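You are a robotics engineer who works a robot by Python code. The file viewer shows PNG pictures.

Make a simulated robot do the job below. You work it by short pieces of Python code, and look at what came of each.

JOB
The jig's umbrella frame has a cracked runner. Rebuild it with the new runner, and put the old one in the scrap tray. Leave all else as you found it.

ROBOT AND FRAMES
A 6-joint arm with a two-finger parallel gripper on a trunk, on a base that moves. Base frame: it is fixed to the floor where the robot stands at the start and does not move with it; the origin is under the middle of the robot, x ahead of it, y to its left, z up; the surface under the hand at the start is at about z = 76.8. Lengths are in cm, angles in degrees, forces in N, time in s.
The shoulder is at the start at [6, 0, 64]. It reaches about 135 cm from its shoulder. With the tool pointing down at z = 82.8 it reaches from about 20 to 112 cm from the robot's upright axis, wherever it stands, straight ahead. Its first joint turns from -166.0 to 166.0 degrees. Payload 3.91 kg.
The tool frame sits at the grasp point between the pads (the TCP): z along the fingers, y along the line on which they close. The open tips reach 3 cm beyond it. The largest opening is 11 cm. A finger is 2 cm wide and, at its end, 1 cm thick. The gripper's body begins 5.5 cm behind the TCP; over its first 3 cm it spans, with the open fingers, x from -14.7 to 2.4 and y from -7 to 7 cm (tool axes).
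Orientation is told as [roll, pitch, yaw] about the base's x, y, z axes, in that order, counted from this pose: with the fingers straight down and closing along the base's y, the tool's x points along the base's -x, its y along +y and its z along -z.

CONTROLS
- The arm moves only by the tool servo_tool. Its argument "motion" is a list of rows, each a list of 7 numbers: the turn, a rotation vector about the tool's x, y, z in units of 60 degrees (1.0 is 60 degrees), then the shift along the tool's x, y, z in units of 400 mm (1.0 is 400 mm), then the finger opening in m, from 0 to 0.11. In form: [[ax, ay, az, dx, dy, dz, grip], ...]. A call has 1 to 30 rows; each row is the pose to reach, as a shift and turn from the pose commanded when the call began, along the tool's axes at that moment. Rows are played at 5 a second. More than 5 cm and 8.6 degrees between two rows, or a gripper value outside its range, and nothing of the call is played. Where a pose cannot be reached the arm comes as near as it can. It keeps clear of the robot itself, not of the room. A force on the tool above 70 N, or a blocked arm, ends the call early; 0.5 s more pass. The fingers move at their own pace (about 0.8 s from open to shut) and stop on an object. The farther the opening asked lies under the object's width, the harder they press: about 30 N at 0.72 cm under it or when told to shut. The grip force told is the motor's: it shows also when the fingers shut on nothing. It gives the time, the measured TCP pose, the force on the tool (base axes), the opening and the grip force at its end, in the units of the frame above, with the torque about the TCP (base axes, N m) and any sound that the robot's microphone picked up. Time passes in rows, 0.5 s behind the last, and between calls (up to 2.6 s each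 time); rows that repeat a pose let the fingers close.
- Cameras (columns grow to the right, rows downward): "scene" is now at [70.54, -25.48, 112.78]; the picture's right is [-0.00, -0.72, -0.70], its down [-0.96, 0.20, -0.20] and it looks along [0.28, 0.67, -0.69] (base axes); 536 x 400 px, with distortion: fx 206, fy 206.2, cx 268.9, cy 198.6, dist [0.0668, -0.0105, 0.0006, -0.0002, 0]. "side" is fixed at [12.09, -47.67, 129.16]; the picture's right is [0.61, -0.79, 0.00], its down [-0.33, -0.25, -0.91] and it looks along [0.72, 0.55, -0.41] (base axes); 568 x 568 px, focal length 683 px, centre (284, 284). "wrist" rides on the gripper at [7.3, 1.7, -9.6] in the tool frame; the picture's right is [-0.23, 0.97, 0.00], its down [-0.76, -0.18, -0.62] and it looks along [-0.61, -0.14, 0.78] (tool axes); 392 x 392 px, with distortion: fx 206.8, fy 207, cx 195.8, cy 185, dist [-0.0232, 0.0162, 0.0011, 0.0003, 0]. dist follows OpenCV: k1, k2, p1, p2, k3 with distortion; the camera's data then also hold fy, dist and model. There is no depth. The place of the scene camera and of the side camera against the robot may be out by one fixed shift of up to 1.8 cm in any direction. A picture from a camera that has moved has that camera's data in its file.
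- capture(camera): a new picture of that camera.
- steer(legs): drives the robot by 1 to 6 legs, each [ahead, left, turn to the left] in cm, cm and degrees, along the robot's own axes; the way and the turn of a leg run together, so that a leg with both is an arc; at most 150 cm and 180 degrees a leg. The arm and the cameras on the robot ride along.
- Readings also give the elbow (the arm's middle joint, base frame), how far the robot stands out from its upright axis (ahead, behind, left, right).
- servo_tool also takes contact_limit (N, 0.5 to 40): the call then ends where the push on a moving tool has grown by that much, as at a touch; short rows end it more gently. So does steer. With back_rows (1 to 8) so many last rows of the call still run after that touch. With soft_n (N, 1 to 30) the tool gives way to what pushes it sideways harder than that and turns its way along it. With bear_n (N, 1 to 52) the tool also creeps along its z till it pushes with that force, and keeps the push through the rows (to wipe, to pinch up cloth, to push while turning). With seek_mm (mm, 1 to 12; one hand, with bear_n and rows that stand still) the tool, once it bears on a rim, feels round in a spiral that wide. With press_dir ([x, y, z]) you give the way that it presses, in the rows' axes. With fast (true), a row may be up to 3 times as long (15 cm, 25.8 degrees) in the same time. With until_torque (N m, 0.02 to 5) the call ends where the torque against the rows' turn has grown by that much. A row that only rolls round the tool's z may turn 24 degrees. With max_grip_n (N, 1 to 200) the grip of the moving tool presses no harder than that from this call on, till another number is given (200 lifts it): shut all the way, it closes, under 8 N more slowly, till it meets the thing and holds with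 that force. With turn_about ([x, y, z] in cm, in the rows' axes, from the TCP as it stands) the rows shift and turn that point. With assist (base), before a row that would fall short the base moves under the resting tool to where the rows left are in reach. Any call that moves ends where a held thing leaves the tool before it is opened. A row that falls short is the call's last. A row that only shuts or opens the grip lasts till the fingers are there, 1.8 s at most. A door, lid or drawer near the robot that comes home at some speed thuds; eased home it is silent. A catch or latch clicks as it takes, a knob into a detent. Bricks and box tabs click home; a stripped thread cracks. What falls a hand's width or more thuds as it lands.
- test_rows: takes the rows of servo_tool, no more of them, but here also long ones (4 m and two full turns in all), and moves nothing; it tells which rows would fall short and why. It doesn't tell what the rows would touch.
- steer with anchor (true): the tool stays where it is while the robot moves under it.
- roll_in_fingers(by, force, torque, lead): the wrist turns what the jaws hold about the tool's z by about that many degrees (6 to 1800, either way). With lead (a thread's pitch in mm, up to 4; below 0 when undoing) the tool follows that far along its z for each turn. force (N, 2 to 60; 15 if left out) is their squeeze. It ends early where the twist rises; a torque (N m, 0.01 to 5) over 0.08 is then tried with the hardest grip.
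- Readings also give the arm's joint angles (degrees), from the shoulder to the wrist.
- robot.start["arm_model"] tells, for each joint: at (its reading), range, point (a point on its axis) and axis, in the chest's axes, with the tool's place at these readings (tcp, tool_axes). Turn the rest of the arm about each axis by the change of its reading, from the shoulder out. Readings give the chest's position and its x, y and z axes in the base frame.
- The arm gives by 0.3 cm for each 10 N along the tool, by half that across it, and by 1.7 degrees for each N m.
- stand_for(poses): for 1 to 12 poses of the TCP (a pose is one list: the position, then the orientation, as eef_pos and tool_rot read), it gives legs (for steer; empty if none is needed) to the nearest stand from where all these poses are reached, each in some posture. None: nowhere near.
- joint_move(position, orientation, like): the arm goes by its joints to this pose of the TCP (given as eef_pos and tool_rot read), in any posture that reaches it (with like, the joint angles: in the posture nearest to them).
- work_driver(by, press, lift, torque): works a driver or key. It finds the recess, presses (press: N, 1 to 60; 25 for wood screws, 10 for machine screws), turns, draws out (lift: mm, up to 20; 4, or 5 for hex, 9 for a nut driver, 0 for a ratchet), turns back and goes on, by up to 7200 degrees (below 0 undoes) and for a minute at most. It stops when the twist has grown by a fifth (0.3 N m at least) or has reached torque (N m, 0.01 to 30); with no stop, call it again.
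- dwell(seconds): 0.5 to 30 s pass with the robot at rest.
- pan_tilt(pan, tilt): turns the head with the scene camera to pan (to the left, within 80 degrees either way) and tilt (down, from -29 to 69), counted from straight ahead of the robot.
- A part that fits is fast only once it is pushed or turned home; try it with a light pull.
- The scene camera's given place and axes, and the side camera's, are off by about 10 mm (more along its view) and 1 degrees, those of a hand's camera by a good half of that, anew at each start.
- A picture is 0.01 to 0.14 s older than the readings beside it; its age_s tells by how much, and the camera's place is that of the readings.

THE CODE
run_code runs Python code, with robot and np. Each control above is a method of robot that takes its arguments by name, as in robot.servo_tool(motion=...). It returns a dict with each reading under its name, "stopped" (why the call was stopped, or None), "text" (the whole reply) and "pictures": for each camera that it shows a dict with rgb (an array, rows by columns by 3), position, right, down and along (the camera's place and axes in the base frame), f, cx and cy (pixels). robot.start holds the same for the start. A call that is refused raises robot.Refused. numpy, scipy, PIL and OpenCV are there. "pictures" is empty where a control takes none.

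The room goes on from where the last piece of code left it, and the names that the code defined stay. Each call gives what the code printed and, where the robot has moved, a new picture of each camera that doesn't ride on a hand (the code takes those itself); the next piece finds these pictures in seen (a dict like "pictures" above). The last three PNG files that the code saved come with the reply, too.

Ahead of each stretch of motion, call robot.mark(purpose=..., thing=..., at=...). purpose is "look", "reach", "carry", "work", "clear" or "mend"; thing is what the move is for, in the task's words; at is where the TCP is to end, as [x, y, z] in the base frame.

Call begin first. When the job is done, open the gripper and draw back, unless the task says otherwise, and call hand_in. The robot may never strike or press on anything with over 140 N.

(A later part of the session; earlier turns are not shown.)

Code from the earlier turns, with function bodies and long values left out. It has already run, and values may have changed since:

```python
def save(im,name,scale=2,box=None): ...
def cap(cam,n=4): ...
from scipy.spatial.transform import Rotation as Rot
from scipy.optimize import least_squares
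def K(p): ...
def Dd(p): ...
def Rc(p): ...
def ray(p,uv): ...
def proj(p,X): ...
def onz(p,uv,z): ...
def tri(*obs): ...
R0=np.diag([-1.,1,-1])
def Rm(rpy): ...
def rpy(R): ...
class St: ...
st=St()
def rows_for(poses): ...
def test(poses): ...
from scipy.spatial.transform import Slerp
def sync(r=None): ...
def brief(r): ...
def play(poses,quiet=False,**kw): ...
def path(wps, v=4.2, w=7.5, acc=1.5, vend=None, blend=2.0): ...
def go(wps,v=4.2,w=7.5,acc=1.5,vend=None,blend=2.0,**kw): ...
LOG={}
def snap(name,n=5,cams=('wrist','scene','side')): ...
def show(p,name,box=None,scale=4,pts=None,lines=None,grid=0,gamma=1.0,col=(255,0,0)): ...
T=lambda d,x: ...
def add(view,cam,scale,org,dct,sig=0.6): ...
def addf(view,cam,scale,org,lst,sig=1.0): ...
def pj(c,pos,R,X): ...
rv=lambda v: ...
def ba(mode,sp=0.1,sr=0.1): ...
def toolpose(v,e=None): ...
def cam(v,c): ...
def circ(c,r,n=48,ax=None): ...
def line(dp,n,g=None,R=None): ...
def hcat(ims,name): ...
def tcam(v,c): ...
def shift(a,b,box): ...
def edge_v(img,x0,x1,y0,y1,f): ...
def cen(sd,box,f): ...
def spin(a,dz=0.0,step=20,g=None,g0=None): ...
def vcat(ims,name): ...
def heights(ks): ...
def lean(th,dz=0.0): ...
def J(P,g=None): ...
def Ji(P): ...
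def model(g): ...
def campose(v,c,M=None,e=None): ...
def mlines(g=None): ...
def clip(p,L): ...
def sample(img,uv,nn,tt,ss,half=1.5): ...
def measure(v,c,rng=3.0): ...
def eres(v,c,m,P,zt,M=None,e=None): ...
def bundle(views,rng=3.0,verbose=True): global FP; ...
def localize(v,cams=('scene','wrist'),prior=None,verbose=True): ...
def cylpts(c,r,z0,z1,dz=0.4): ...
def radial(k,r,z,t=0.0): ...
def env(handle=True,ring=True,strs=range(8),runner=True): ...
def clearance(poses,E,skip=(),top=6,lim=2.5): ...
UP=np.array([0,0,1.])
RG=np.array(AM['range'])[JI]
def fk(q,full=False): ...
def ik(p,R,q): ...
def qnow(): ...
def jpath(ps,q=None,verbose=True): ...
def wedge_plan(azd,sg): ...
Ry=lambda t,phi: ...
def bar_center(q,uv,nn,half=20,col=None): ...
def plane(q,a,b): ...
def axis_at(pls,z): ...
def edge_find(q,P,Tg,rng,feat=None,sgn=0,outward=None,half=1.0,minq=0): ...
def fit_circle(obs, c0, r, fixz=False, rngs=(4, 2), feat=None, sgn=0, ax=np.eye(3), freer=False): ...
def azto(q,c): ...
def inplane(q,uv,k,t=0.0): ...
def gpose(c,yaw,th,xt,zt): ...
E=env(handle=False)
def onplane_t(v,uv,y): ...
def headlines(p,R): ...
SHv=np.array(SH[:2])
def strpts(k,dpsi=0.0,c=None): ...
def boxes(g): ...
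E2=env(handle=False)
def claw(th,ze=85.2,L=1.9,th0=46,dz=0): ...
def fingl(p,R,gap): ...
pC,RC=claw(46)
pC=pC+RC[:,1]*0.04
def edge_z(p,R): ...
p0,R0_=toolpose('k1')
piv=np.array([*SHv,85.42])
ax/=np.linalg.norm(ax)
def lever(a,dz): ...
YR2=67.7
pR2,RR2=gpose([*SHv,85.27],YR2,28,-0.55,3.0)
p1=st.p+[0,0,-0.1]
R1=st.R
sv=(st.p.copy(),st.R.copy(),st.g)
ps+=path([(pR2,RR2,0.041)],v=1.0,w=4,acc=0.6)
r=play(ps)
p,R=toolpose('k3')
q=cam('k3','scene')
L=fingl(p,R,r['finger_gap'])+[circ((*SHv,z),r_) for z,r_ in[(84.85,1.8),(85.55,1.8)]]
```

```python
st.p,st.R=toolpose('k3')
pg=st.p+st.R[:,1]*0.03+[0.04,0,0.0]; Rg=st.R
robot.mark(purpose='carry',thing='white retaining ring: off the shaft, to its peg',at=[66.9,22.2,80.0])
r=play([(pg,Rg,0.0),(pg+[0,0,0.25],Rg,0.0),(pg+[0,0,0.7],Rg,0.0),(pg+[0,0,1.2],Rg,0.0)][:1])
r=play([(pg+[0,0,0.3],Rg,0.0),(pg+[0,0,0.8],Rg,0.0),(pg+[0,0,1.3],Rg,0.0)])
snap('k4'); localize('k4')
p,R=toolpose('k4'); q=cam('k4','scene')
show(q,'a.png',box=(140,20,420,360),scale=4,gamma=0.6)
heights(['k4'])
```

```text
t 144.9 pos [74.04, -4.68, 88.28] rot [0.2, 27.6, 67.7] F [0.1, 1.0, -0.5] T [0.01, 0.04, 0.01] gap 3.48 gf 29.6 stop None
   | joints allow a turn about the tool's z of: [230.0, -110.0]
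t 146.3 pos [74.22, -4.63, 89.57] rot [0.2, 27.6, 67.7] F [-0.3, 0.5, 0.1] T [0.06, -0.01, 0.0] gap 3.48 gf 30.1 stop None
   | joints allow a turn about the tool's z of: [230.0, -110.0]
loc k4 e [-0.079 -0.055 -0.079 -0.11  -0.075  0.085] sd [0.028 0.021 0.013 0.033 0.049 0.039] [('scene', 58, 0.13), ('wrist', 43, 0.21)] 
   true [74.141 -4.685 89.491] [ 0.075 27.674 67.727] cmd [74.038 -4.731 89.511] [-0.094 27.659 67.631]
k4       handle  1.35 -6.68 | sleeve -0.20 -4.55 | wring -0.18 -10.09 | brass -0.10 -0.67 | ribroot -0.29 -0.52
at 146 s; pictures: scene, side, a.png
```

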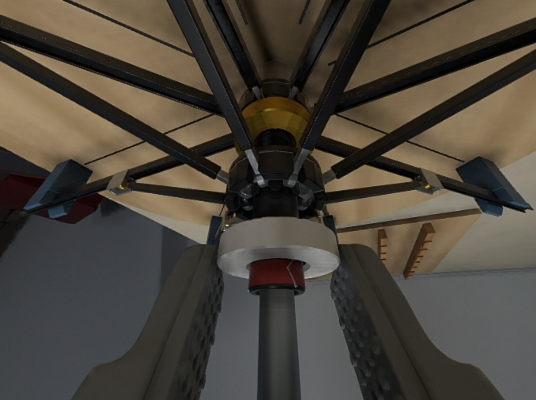

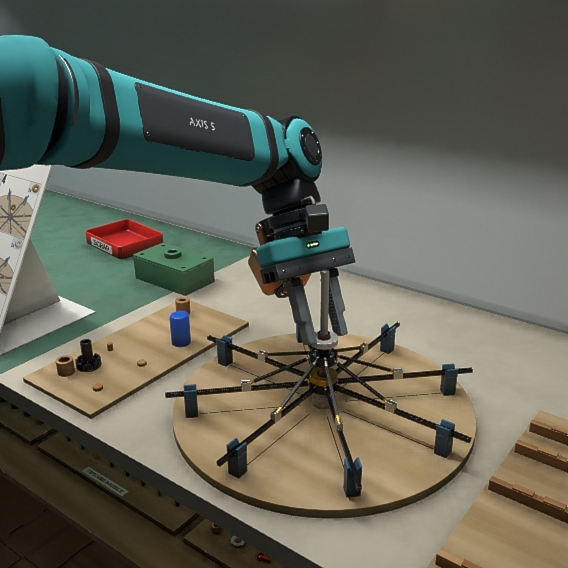

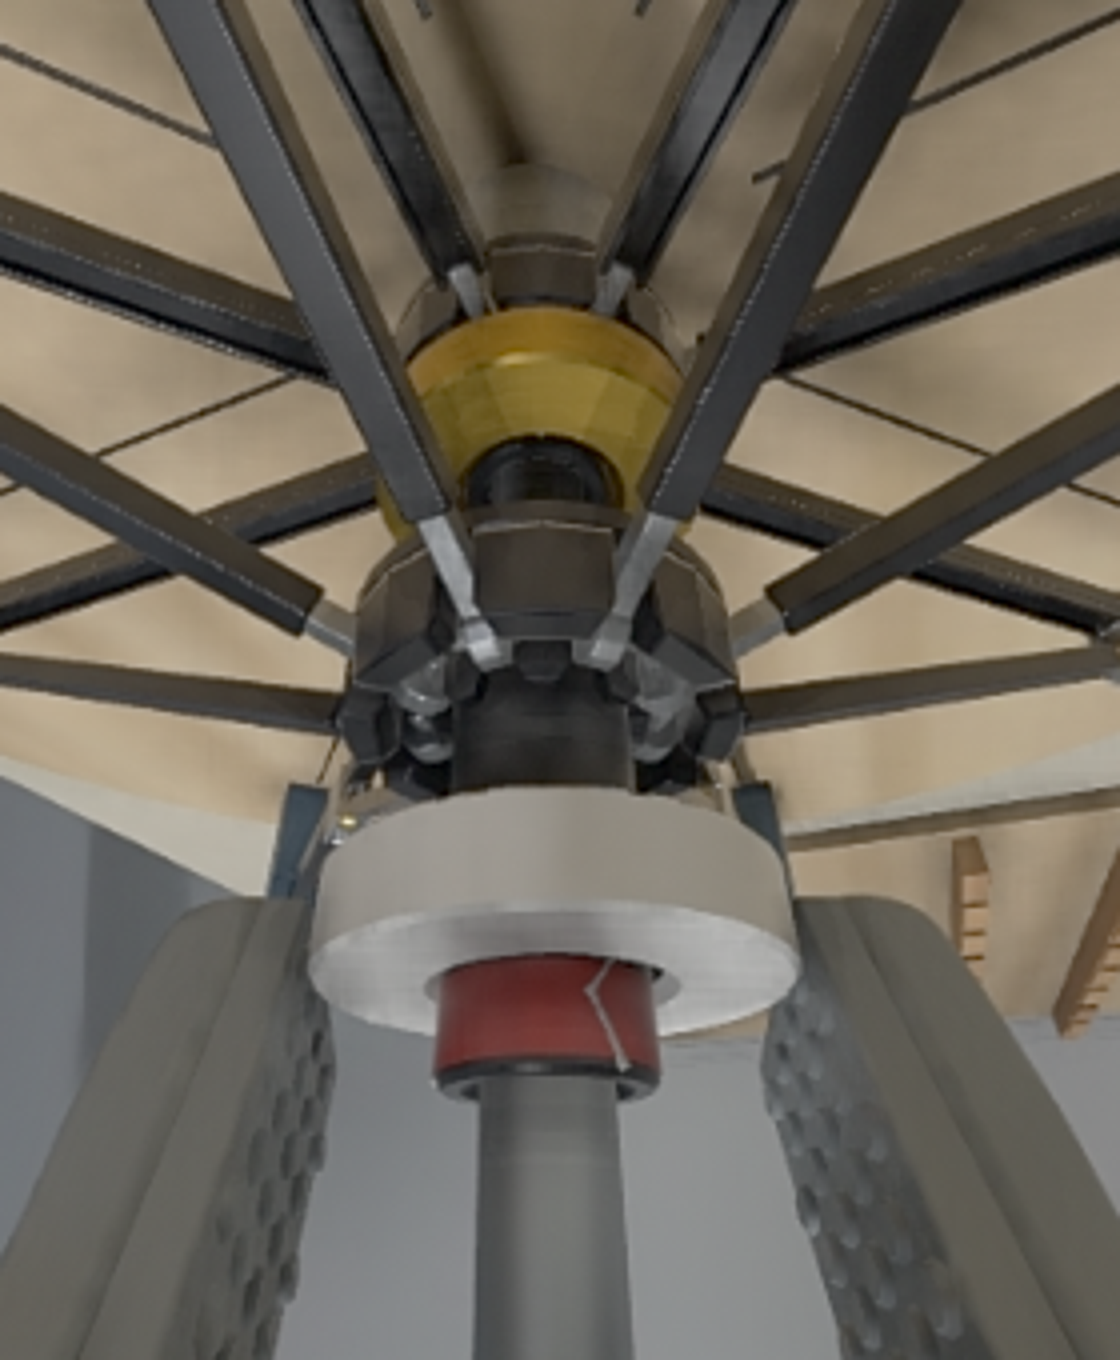

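```python
def fit_ring(v,c0,n0=UP,r=1.8,h=0.7,verbose=True):
    # c0 = centre of top face
    x=np.r_[c0,0,0]; qs,qw=cam(v,'scene'),cam(v,'wrist')
    def geo(x,q,an,dz):
        Q=rv([x[3],x[4],0]); a=np.radians(an); U=np.c_[np.cos(a),np.sin(a),0*a]@Q.T; Tg=np.c_[-np.sin(a),np.cos(a),0*a]@Q.T
        return x[:3]+Q[:,2]*dz+r*U,Tg,U
    az=azto(qs,np.array(c0)); aw=azto(qw,np.array(c0))
    sets=[(qs,az+np.arange(-55,56,5),-h),(qs,az+np.r_[np.arange(95,140,5),np.arange(-135,-94,5)],0),(qs,az+np.arange(-50,51,10),0),(qw,az+np.r_[np.arange(-50,51,10),np.arange(130,231,10)],0)]
    for rng in (5,2.5):
        ms=[]
        for q,an,dz in sets:
            P,Tg,U=geo(x,q,an,dz); e,nn,ok=edge_find(q,P,Tg,rng,None,0,U); ms.append((q,an[ok],dz,e[ok],nn[ok]))
        f=lambda x:np.concatenate([((proj(q,geo(x,q,an,dz)[0])-e)*nn).sum(1) for q,an,dz,e,nn in ms])
        s=least_squares(f,x,loss='soft_l1',f_scale=0.4); x=s.x
    if verbose: print('ring',x,np.median(np.abs(s.fun)),len(s.fun))
    return x
x=fit_ring('k4',[*SHv,86.95])
p,R=toolpose('k4'); Q=rv([x[3],x[4],0])
RIN=R.T@(x[:3]-0.7*Q[:,2]-p); RN=R.T@Q[:,2]; print(RIN,RN,np.degrees(np.arctan2(RN[0],-RN[2])))
L=[circ(x[:3],1.8,ax=Q),circ(x[:3]-0.7*Q[:,2],1.8,ax=Q),circ(x[:3],0.9,ax=Q)]
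hcat([show(cam('k4','scene'),None,box=(190,180,370,320),scale=5,lines=L,gamma=0.7),show(cam('k4','wrist'),None,box=(140,90,280,230),scale=5,lines=L)],'a.png')
```

```text
ring [73.801 -5.501 86.942 -0.882  0.14 ] 0.22101583545395814 68
[-0.716 -0.002  3.293] [ 0.451  0.005 -0.893] 26.80453145459349
at 146 s; pictures: a.png
```

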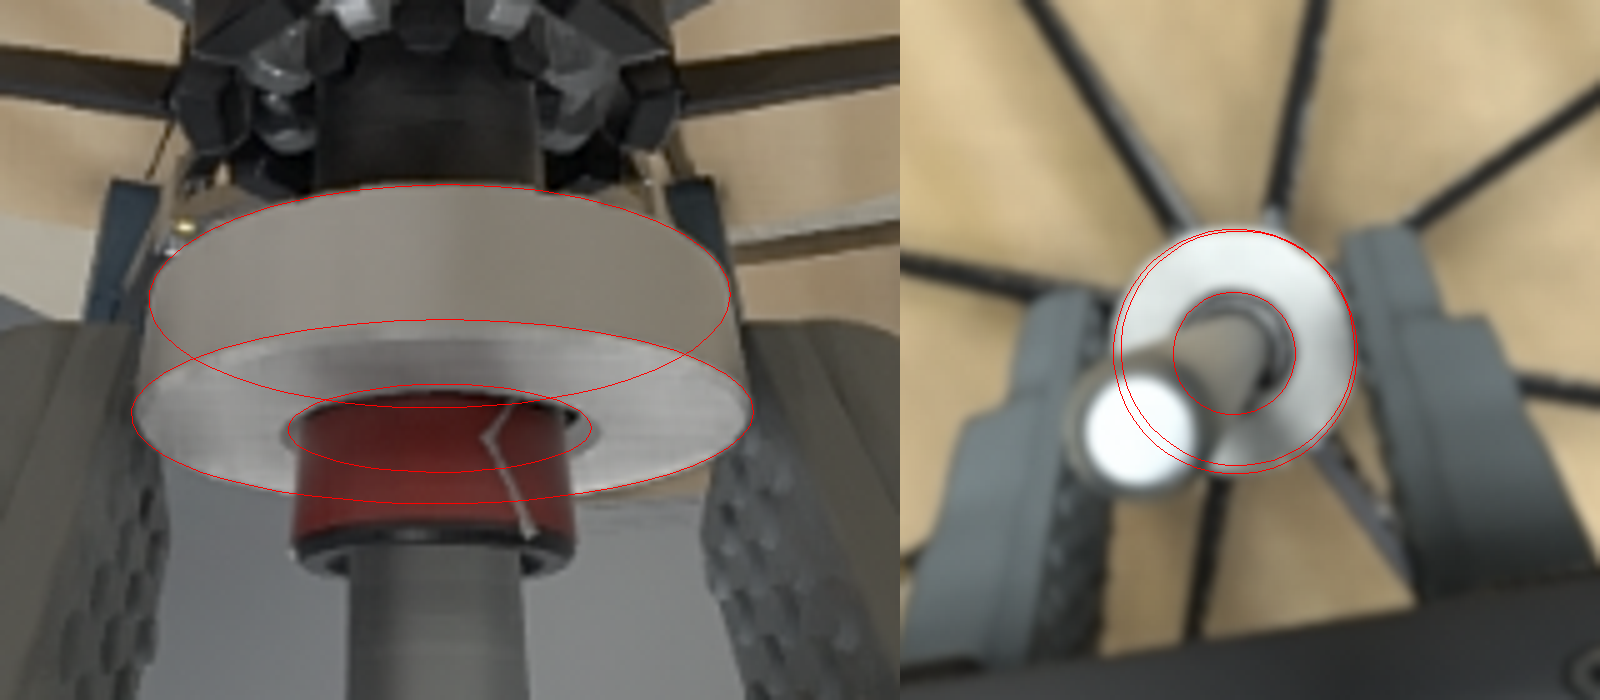

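```python
st.p,st.R=toolpose('k4')
RRg=rv([0,0,67.7])@rv([0,27.3,0])@R0
def ringpose(c,R=None):
    R=RRg if R is None else R; return np.array(c,float)-R@RIN
P2=np.array([66.6,21.42,76.75])
wps=[(ringpose([*SHv,98.2]),RRg,0.0),(ringpose([P2[0]+0.8,P2[1]-3,86]),RRg,0.0),(ringpose(P2+[0,0,1.5]),RRg,0.0)]
ps=path(wps,v=3.6,acc=1.0,vend=0.7,blend=1.9)
E3=dict(E2); del E3['ring']; E3['hpeg']=E['hpeg']
clearance(ps,E3,top=6); jpath(ps); print(len(ps),[np.round(p+R@RIN,1) for p,R,g in ps[:9]])
robot.mark(purpose='carry',thing='white retaining ring to its peg',at=[float(x) for x in ringpose(P2)])
r=play(ps)
snap('k5'); localize('k5')
p,R=toolpose('k5'); c=p+R@RIN; print(c)
L=[circ((P2[0],P2[1],77.17),0.7),circ(P2,0.7),circ(c,1.8)]
hcat([show(cam('k5','scene'),None,box=(170,110,390,320),scale=4.2,lines=L,gamma=0.7),show(cam('k5','wrist'),None,box=(120,70,300,250),scale=4.9,lines=L)],'a.png')
```

```text
clear: [((-0.48, 0), ('f-', 'shaft')), ((-0.47, 3), ('f+', 'shaft')), ((-0.39, 0), ('f+', 'runner')), ((-0.37, 0), ('f-', 'runner')), ((-0.32, 0), ('F-', 'shaft')), ((-0.32, 2), ('F+', 'shaft'))]
q end [-26.  16. 101. -18.  85. -37.] margin [138.  95.  46. 139.  20. 108.] maxstep [3. 1. 3. 1. 3. 3.] min|q5| 85.0
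18 [array([73.8, -5.5, 86.8]), array([73.8, -5.5, 88.3]), array([73.8, -5.5, 90.8]), array([73.8, -5.5, 94.1]), array([73.7, -5.4, 97.3]), array([73.1, -3. , 96.9]), array([72.3, -0. , 95.4]), array([71.5,  3. , 93.8]), array([70.7,  6. , 92.3])]
t 150.7 pos [66.95, 22.32, 81.48] rot [0.1, 27.6, 67.7] F [0.2, 0.9, -0.9] T [0.01, -0.03, 0.0] gap 3.48 gf 30.4 stop None
   | joints allow a turn about the tool's z of: [210.0, -130.0]
loc k5 e [ 0.051  0.034  0.105  0.134 -0.026  0.012] sd [0.013 0.006 0.007 0.028 0.036 0.035] [('scene', 34, 0.31), ('wrist', 65, 0.2)] 
   true [67.001 22.354 81.585] [ 0.131 27.466 67.726] cmd [66.93  22.229 81.505] [ 0.  27.3 67.7]
[66.662 21.538 78.333]
at 151 s; pictures: scene, side, a.png
```

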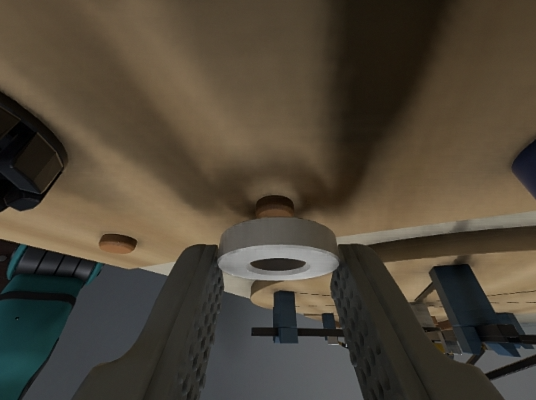

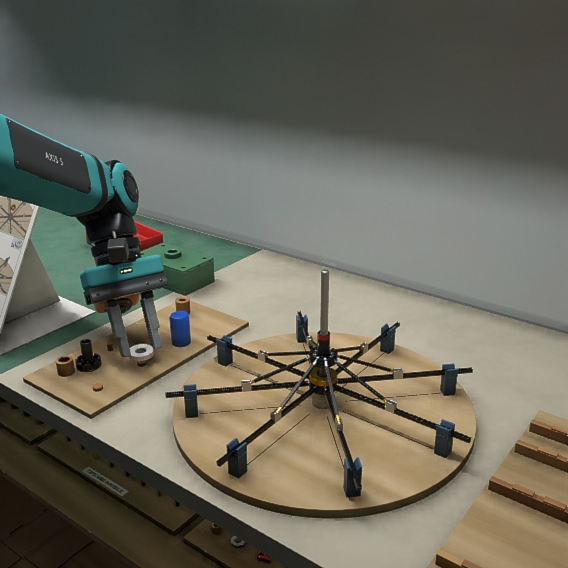

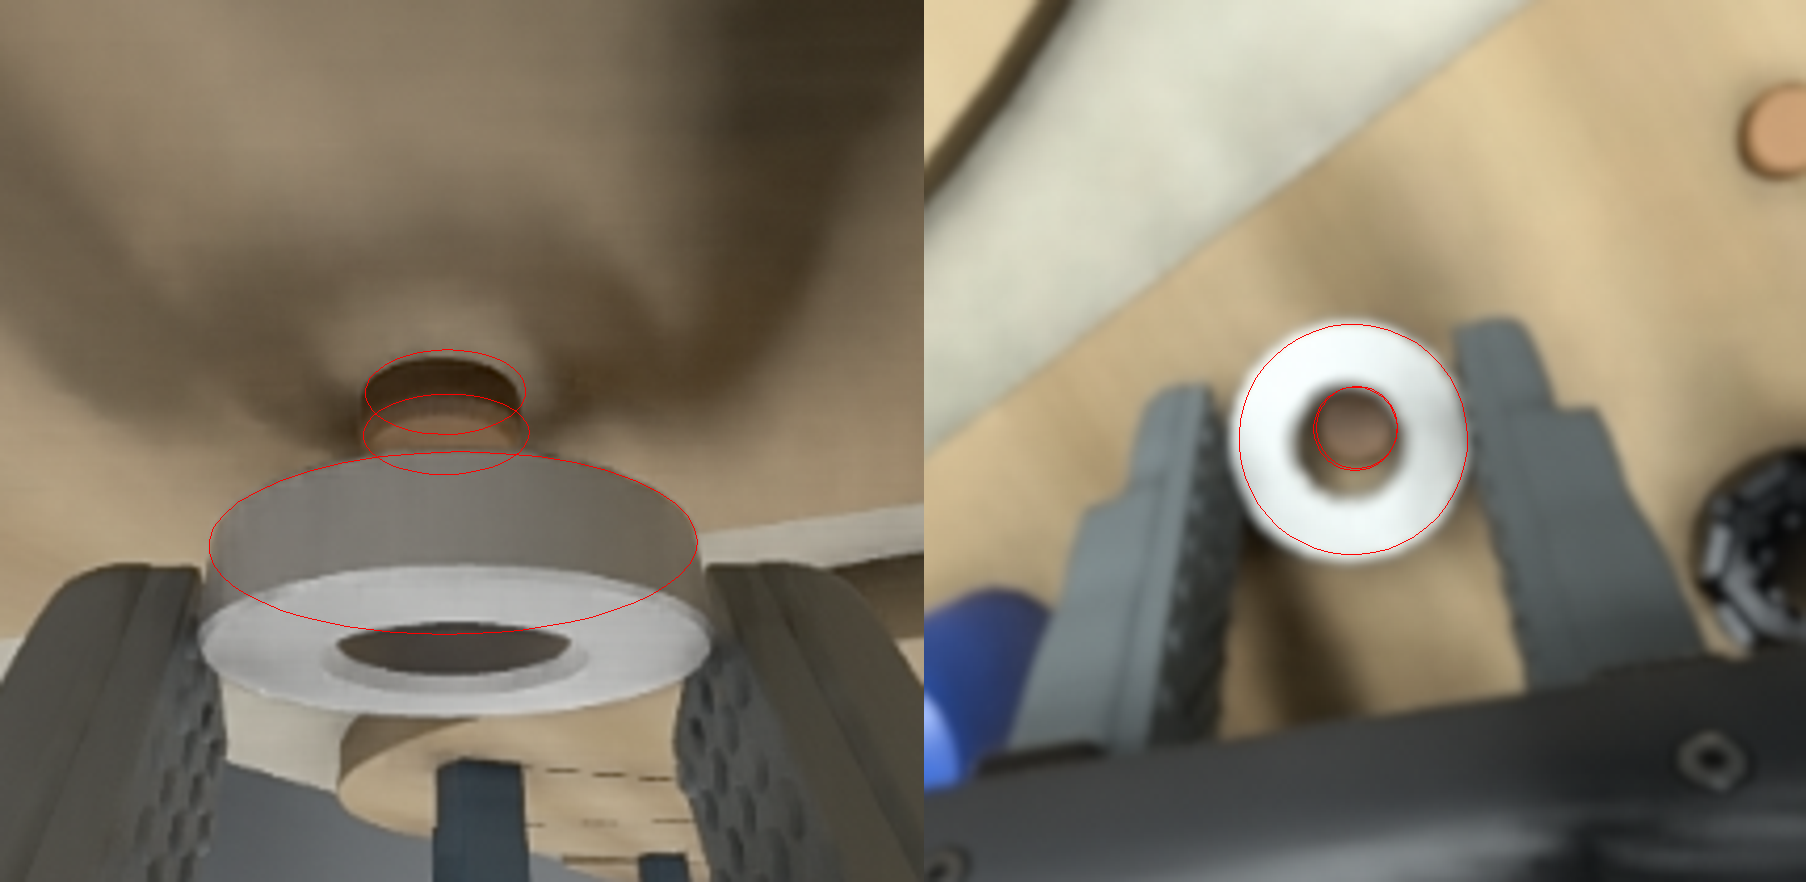

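```python
qs,qw=cam('k5','scene'),cam('k5','wrist')
az=azto(qs,P2)
c,r_,e,n=fit_circle([(qs,az+np.arange(-85,86,7))],P2,0.68,fixz=True,freer=True,rngs=(3,1.5)); print(c,r_,e,n)
PEG2=np.array([c[0],c[1],76.75])
st.p,st.R=toolpose('k5')
tgt=ringpose(PEG2+[0,0,0.0])
ps=path([(ringpose(PEG2+[0,0,0.75]),RRg,0.0),(tgt,RRg,0.0)],v=0.5,acc=0.5,vend=0.2,blend=0.2)
r=play(ps,contact_limit=4)
snap('k6'); localize('k6')
p,R=toolpose('k6'); print(p+R@RIN)
hcat([show(cam('k6','scene'),None,box=(170,110,390,320),scale=4.2,gamma=0.7),show(cam('k6','wrist'),None,box=(120,70,300,250),scale=4.9)],'a.png')
```

```text
[66.517 21.349 76.75 ] 0.6893196818571014 0.03 27
t 152.2 pos [66.98, 21.95, 80.5] rot [0.2, 27.1, 67.7] F [0.3, -0.1, -0.2] T [0.07, 0.01, 0.01] gap 3.48 gf 30.0 stop stopped in row 5: the force on the tool changed by as much as was asked; the commanded pose now lies on the row's line, as far along as the tool got
   | joints allow a turn about the tool's z of: [210.0, -130.0]
   | stopped in row 5: the force on the tool changed by as much as was asked; the commanded pose now lies on the row's line, as far along as the tool got
loc k6 e [-0.141  0.001 -0.026  0.092 -0.047  0.02 ] sd [0.012 0.005 0.007 0.028 0.037 0.035] [('scene', 36, 0.28), ('wrist', 64, 0.23)] 
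   true [66.839 21.951 80.474] [ 0.191 26.997 67.716] cmd [66.98 21.95 80.5 ] [ 0.2 27.1 67.7]
[66.506 21.162 77.214]
at 152 s; pictures: scene, side, a.png
```

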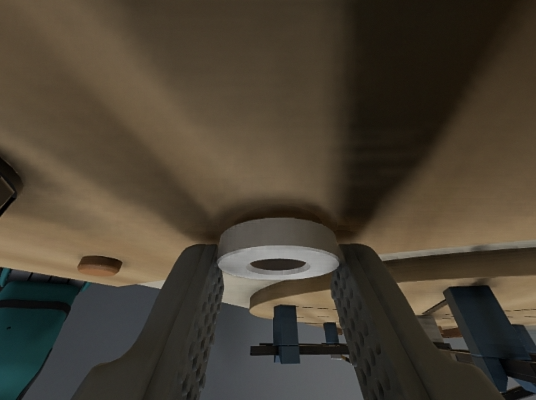

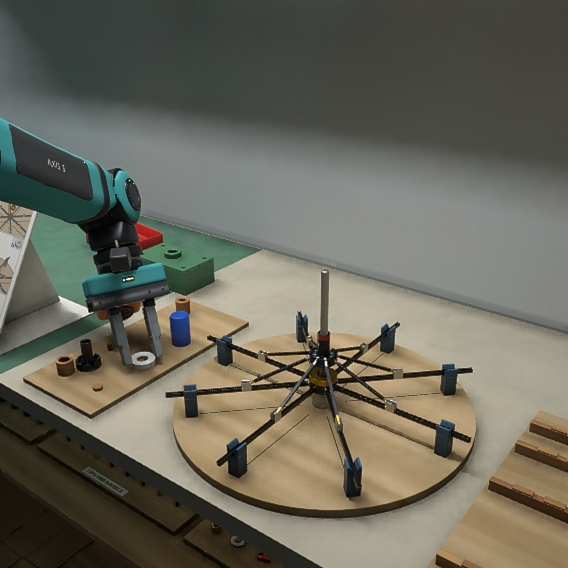

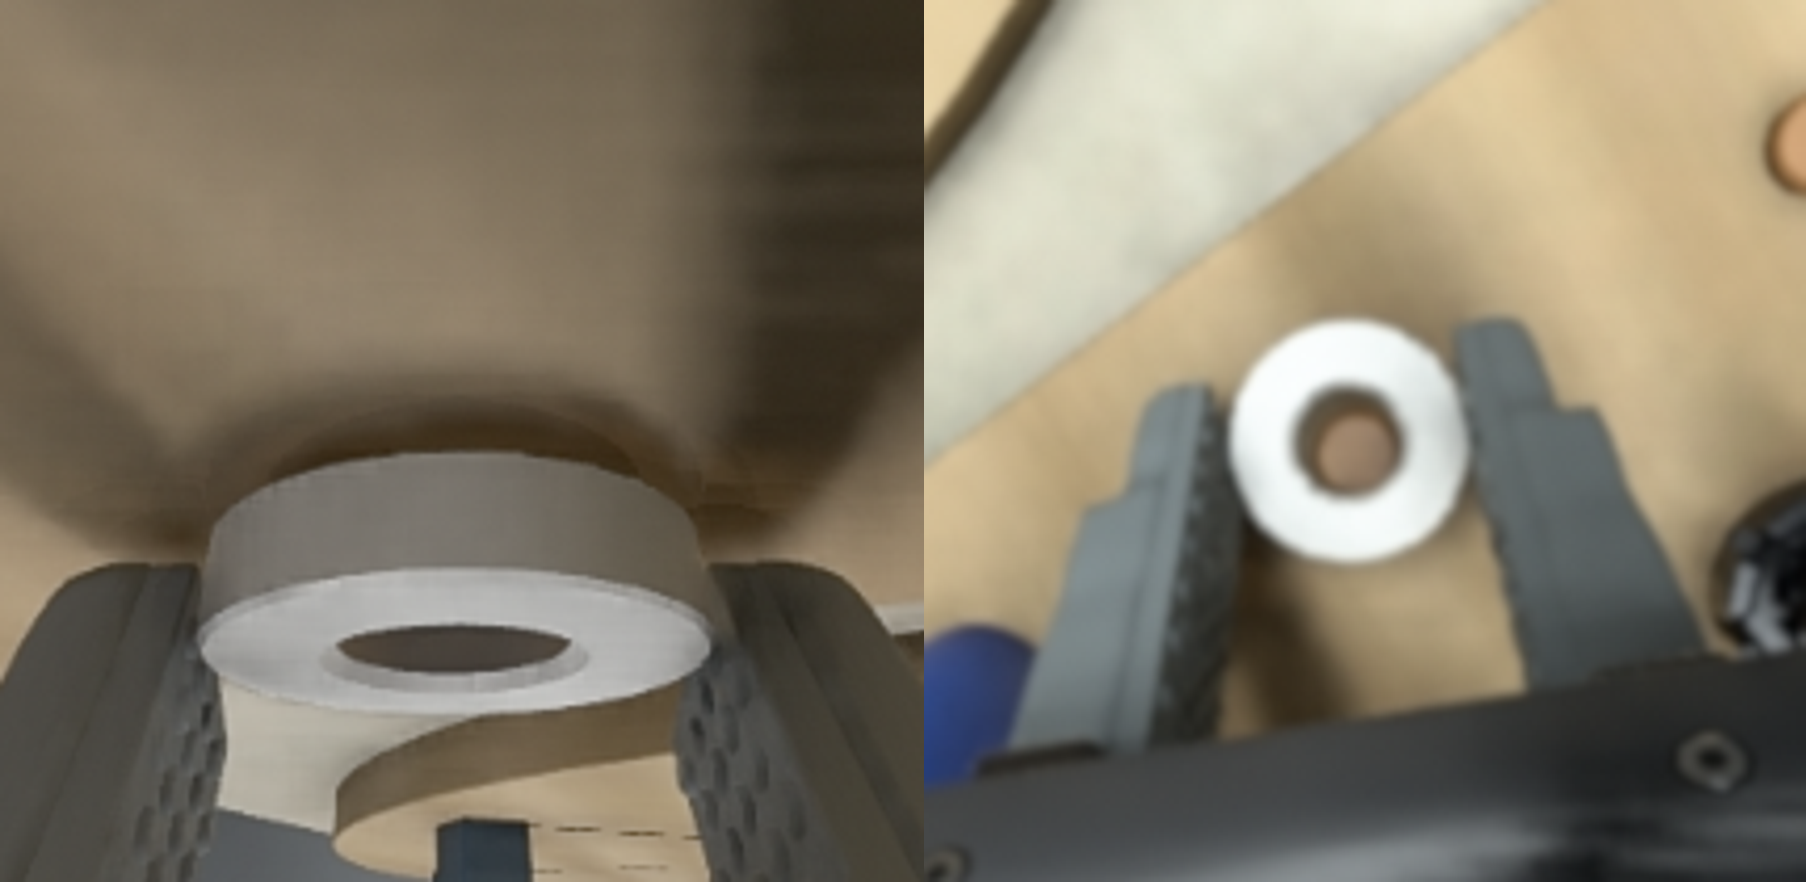

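```python
st.p,st.R=toolpose('k6'); Rk=st.R
t0=PEG2-Rk@RIN
ps=[(t0+[0,-0.02,0.5],Rk,0.0),(t0+[0,-0.02,0.3],Rk,0.0),(t0+[0,-0.02,0.12],Rk,0.0),(t0+[0,-0.02,0.0],Rk,0.0)]
r=play(ps,contact_limit=5)
snap('k7'); localize('k7')
p,R=toolpose('k7'); print(p+R@RIN)
hcat([show(cam('k7','scene'),None,box=(170,110,390,320),scale=4.2,gamma=0.7),show(cam('k7','wrist'),None,box=(120,70,300,250),scale=4.9)],'a.png')
```

```text
t 153.3 pos [66.88, 22.21, 80.16] rot [0.1, 27.2, 67.7] F [0.3, -0.9, 3.2] T [-0.05, 0.02, 0.02] gap 3.48 gf 29.8 stop None
   | joints allow a turn about the tool's z of: [200.0, -130.0]
loc k7 e [ 0.052 -0.054 -0.03   0.12   0.068 -0.004] sd [0.013 0.005 0.007 0.031 0.038 0.036] [('scene', 34, 0.24), ('wrist', 61, 0.22)] 
   true [66.932 22.156 80.13 ] [ 0.222 27.115 67.751] cmd [66.85  22.118 80.009] [ 0.191 26.997 67.716]
[66.595 21.361 76.873]
at 153 s; pictures: scene, side, a.png
```

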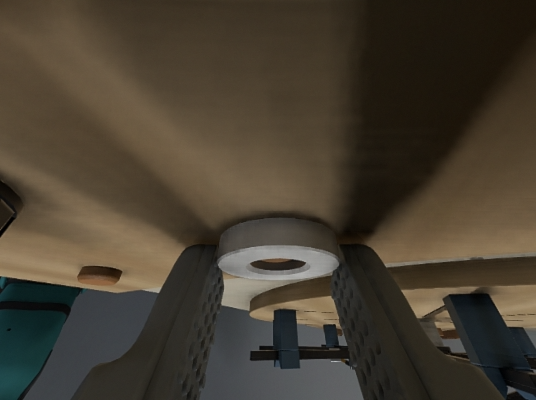

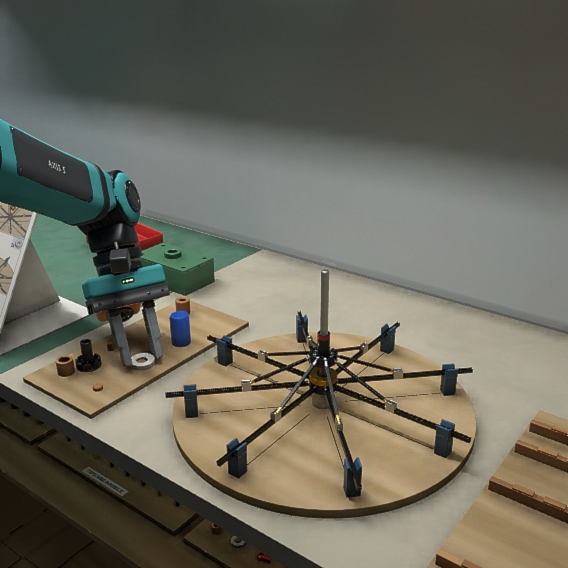

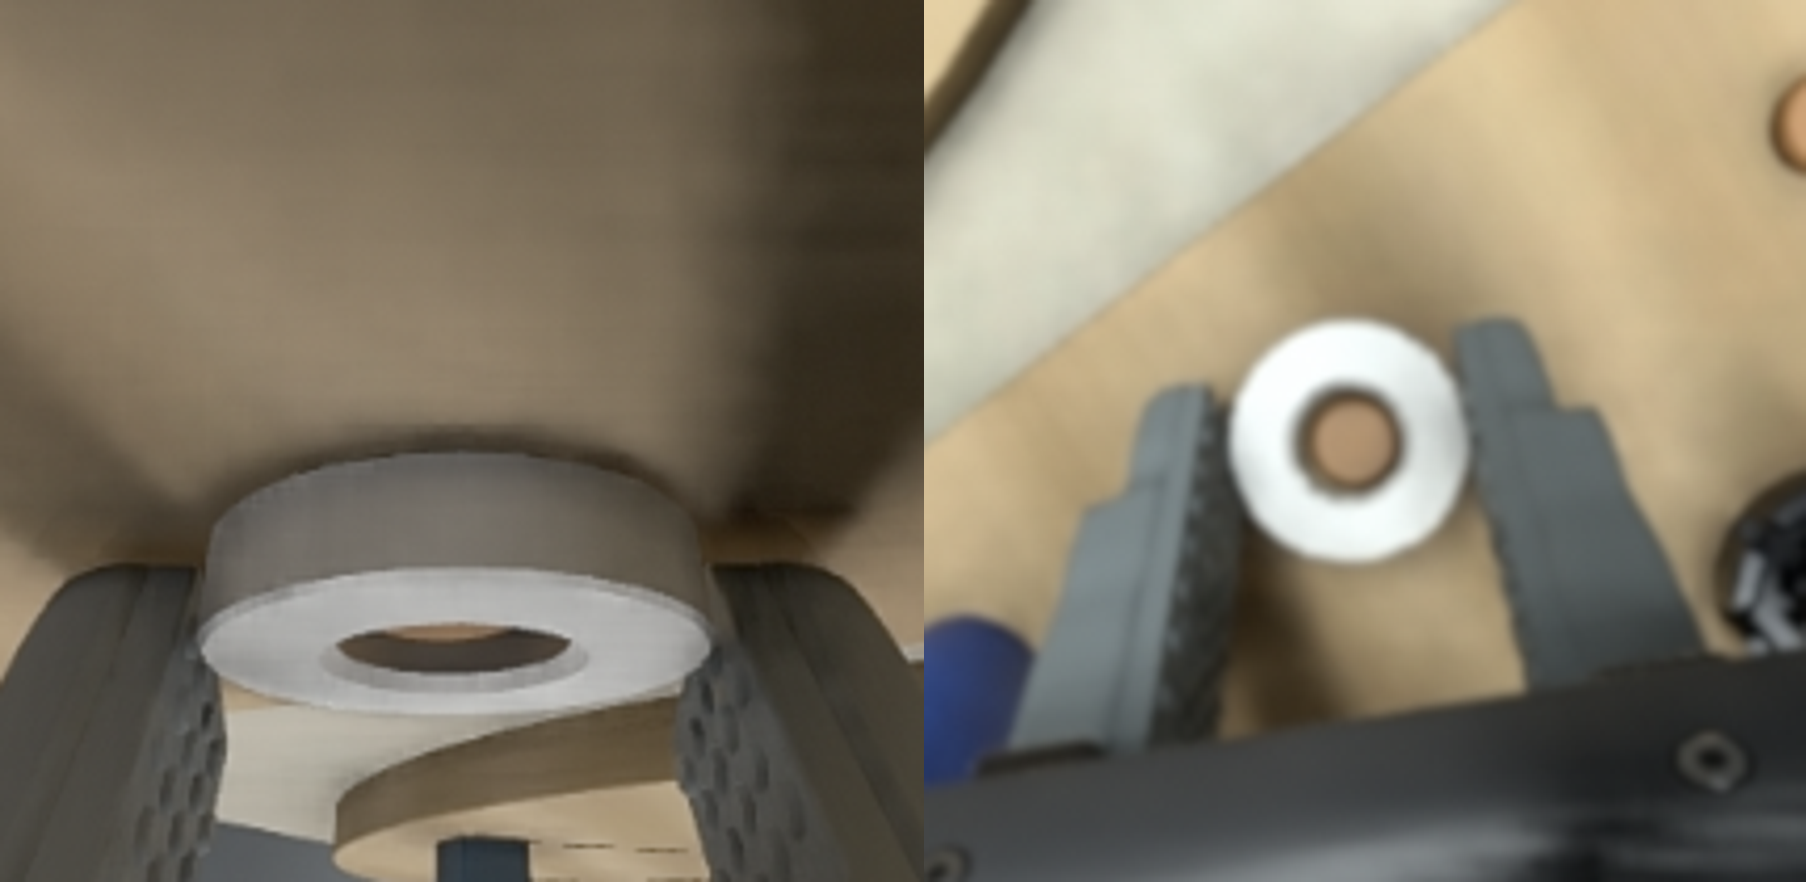

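```python
RPEG=toolpose('k7'); RPEGcmd=(st.p.copy(),st.R.copy())
SL=20.6
def er(k,d=0): a=np.radians(45*k+0.479+d); return np.array([np.cos(a),np.sin(a),0])
def et(k,d=0): a=np.radians(45*k+0.479+d); return np.array([-np.sin(a),np.cos(a),0])
def yawk(k): return ((45*k+135)%360)-135+0.479
def spose(k,r0=7.3,depth=0.42,th=SL,t=0.0,back=0.0):
    top=np.r_[SHv,0]+er(k)*r0+et(k)*t+UP*(84.09-0.376*(r0-2.15))
    p,R=gpose(top,yawk(k),th,0,3-depth); return p-R[:,2]*back,R
E4=dict(E3)
q=qnow()
for k in [4,3,2,1,0,7,6,5]:
    p,R=spose(k); qq=q.copy(); 
    Q=[]
    for y in np.linspace(67.7,yawk(k),12):
        qq=ik(*gpose([*SHv,90],y,10,0,3),qq)
    qq=ik(p,R,qq); print(k,np.round(p,1),rpy(R),qq.round(0),end=' '); clearance([(p,R,0.016)],E4,top=4)
print(RG)
pS,RS=spose(3,back=1.8)
p0,R0_=st.p.copy(),st.R.copy(); st.g=0.044
Rmid=Slerp([0,1],Rot.from_matrix([R0_,RS]))(0.15).as_matrix()
ps=path([(p0+[0,0,2.5],R0_,0.044),(p0+[0,-2,7.5],Rmid,0.04),(spose(3,back=4.5)[0],RS,0.018),(pS,RS,0.016)],v=3.6,acc=1.0,vend=0.7,blend=1.8); st.g=0.0
clearance(ps,E4,top=6); jpath(ps); print(len(ps))
```

```text
4 [65.6 -5.6 84.6] [   0.      20.6   -179.521] [   6.   -3.  119.    4.   44. -189.] clear: [((0.6, 0), ('f+', 's4')), ((0.6, 0), ('f-', 's4')), ((0.93, 0), ('f+', 'clevis')), ((0.93, 0), ('f-', 'clevis'))]
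3 [67.9  0.2 84.6] [  0.     20.6   135.479] [  -5.    1.  114.  -20.   53. -120.] clear: [((0.6, 0), ('f+', 's3')), ((0.6, 0), ('f-', 's3')), ((0.9, 0), ('f+', 'clevis')), ((0.94, 0), ('f-', 'clevis'))]
2 [73.7  2.7 84.6] [ 0.    20.6   90.479] [ -8.  11. 102. -22.  71. -74.] clear: [((0.6, 0), ('f+', 's2')), ((0.6, 0), ('f-', 's2')), ((0.85, 0), ('f+', 'clevis')), ((0.92, 0), ('f-', 'clevis'))]
1 [79.5  0.3 84.6] [ 0.    20.6   45.479] [ -4.  21.  88. -13.  86. -39.] clear: [((0.6, 0), ('f+', 's1')), ((0.6, 0), ('f-', 's1')), ((0.82, 0), ('f+', 'clevis')), ((0.87, 0), ('f-', 'clevis'))]
0 [82.  -5.5 84.6] [-0.    20.6    0.479] [ 4. 26. 82. -1. 93. -4.] clear: [((0.6, 0), ('f+', 's0')), ((0.6, 0), ('f-', 's0')), ((0.82, 0), ('f+', 'clevis')), ((0.83, 0), ('f-', 'clevis'))]
7 [ 79.6 -11.3  84.6] [  0.     20.6   -44.521] [12. 23. 86. 11. 89. 31.] clear: [((0.6, 0), ('f+', 's7')), ((0.6, 0), ('f-', 's7')), ((0.81, 0), ('f-', 'clevis')), ((0.86, 0), ('f+', 'clevis'))]
6 [ 73.9 -13.8  84.6] [ -0.     20.6   -89.521] [17. 14. 98. 20. 75. 66.] clear: [((0.6, 0), ('f+', 's6')), ((0.6, 0), ('f-', 's6')), ((0.84, 0), ('f-', 'clevis')), ((0.91, 0), ('f+', 'clevis'))]
5 [ 68.  -11.4  84.6] [   0.      20.6   -134.521] [ 16.   3. 112.  22.  57. 107.] clear: [((0.6, 0), ('f+', 's5')), ((0.6, 0), ('f-', 's5')), ((0.88, 0), ('f-', 'clevis')), ((0.94, 0), ('f+', 'clevis'))]
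[[-164.  164.]
 [ -84.  118.]
 [   2.  147.]
 [-164.  164.]
 [-115.  115.]
 [-172.  172.]]
clear: [((0.45, 0), ('f+', 'bench')), ((0.52, 0), ('f-', 'bench')), ((0.79, 0), ('j5', 'card')), ((1.49, 14), ('f+', 'clevis')), ((1.5, 14), ('f+', 's3')), ((1.5, 14), ('f-', 's3'))]
q end [  -6.    0.  114.  -19.   54. -120.] margin [138.  83.  33. 139.  29.  52.] maxstep [ 3.  2.  2.  2.  4. 10.] min|q5| 54.0
15
at 153 s; pictures: none, as the robot has not moved
```

```python
robot.mark(purpose='clear',thing='white retaining ring',at=[float(x) for x in p0+[0,0,2.5]])
r=play([(p0+[0,0,0.1],R0_,0.044)])
robot.mark(purpose='reach',thing='stretcher 1 of 8',at=[float(x) for x in spose(3)[0]])
r=play(ps)
snap('s3a'); localize('s3a')
p,R=toolpose('s3a')
L=[strpts(3)[:69],strpts(3)[138:207]]
show(cam('s3a','scene'),'a.png',scale=2.5,gamma=0.7,lines=L)
q=cam('s3a','side'); c=proj(q,np.array([np.r_[SHv,82]+er(3)*8]))[0]
hcat([show(q,None,box=(c[0]-70,c[1]-60,c[0]+70,c[1]+50),scale=6.5,gamma=0.7),show(cam('s3a','wrist'),None,box=(90,30,310,250),scale=3.25,gamma=0.8,lines=L)],'b.png')
```

```text
t 154.1 pos [66.87, 22.24, 80.11] rot [0.2, 27.3, 67.9] F [0.5, -0.1, -0.1] T [-0.03, -0.03, 0.02] gap 4.37 gf 0.2 stop None
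   | joints allow a turn about the tool's z of: [200.0, -130.0]
t 158.2 pos [67.38, 0.72, 86.25] rot [-0.2, 20.6, 135.3] F [1.0, -0.5, -0.5] T [-0.04, -0.01, 0.02] gap 1.66 gf 0.0 stop None
   | joints allow a turn about the tool's z of: [290.0, -50.0]
loc s3a e [ 0.029 -0.054  0.093  0.025 -0.026  0.032] sd [0.029 0.025 0.012 0.019 0.048 0.082] [('scene', 30, 0.18), ('wrist', 33, 0.1)] 
   true [67.409  0.666 86.343] [ -0.238  20.601 135.318] cmd [67.484  0.646 86.254] [  0.     20.6   135.479]
at 158 s; pictures: scene, side, a.png, b.png
```

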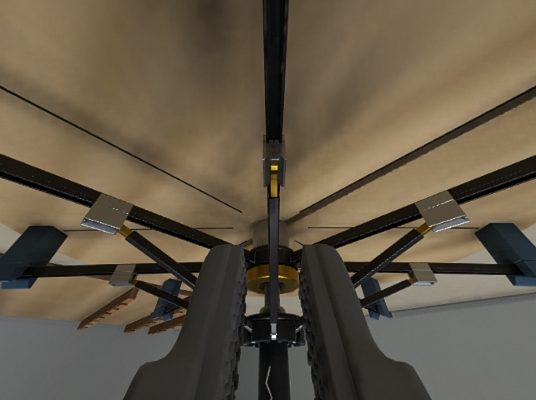

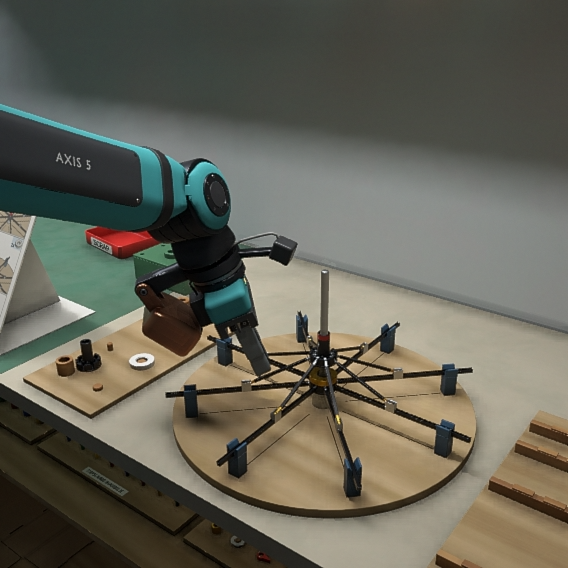

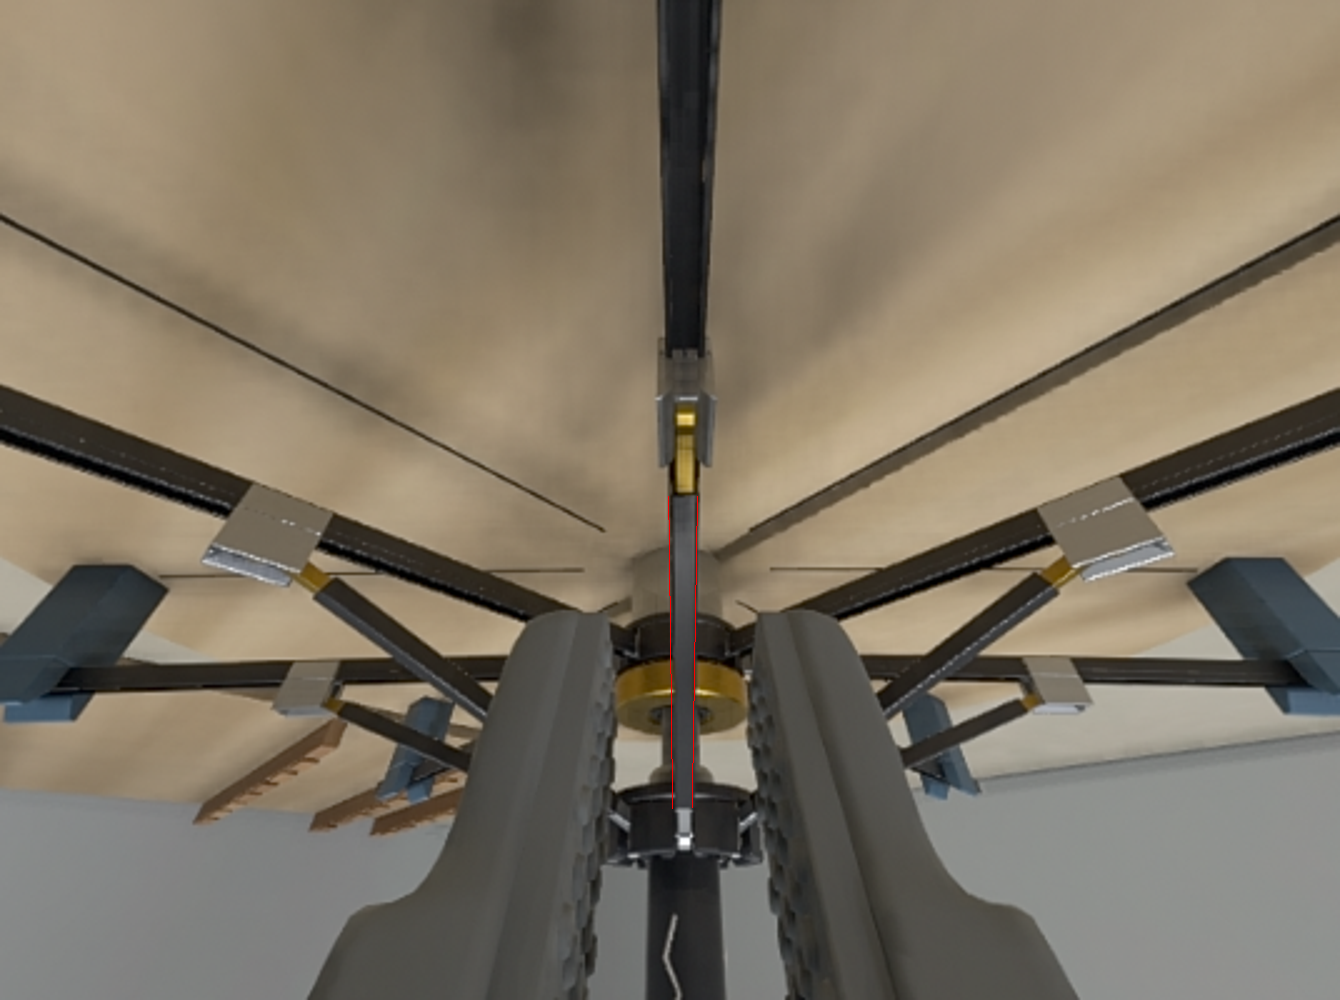

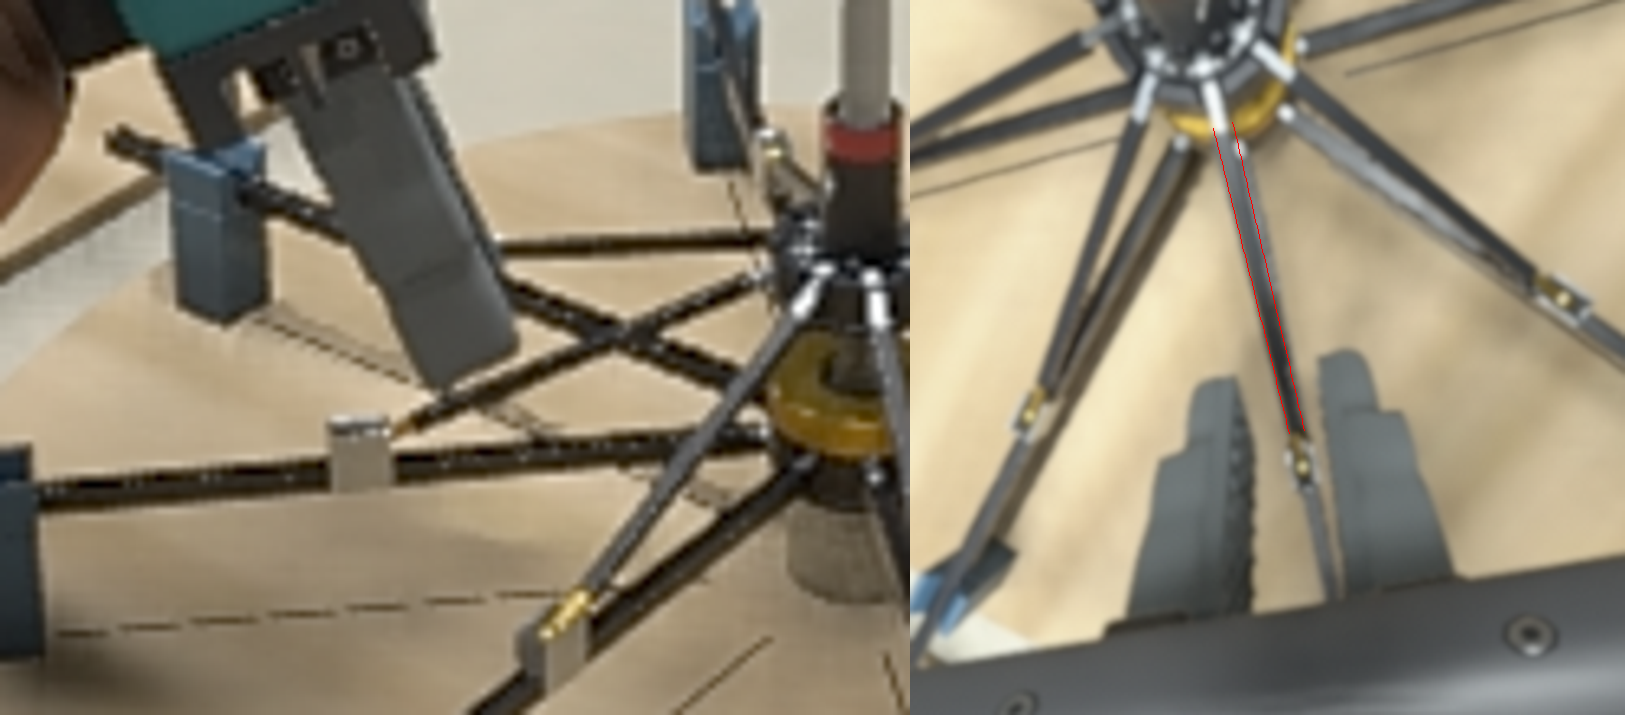

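```python
snap('s3a2',n=12)
q=LOG['s3a2']['scene']
hcat([show(q,None,box=(250,125,300,210),scale=12,gamma=0.6),show(q,None,box=(72,180,145,250),scale=10,gamma=0.6),show(q,None,box=(240,300,310,360),scale=8,gamma=0.6)],'a.png')
q=LOG['s3a2']['wrist']
show(q,'b.png',box=(130,0,230,80),scale=12,gamma=0.7)
```

```text
at 158 s; pictures: a.png, b.png
```

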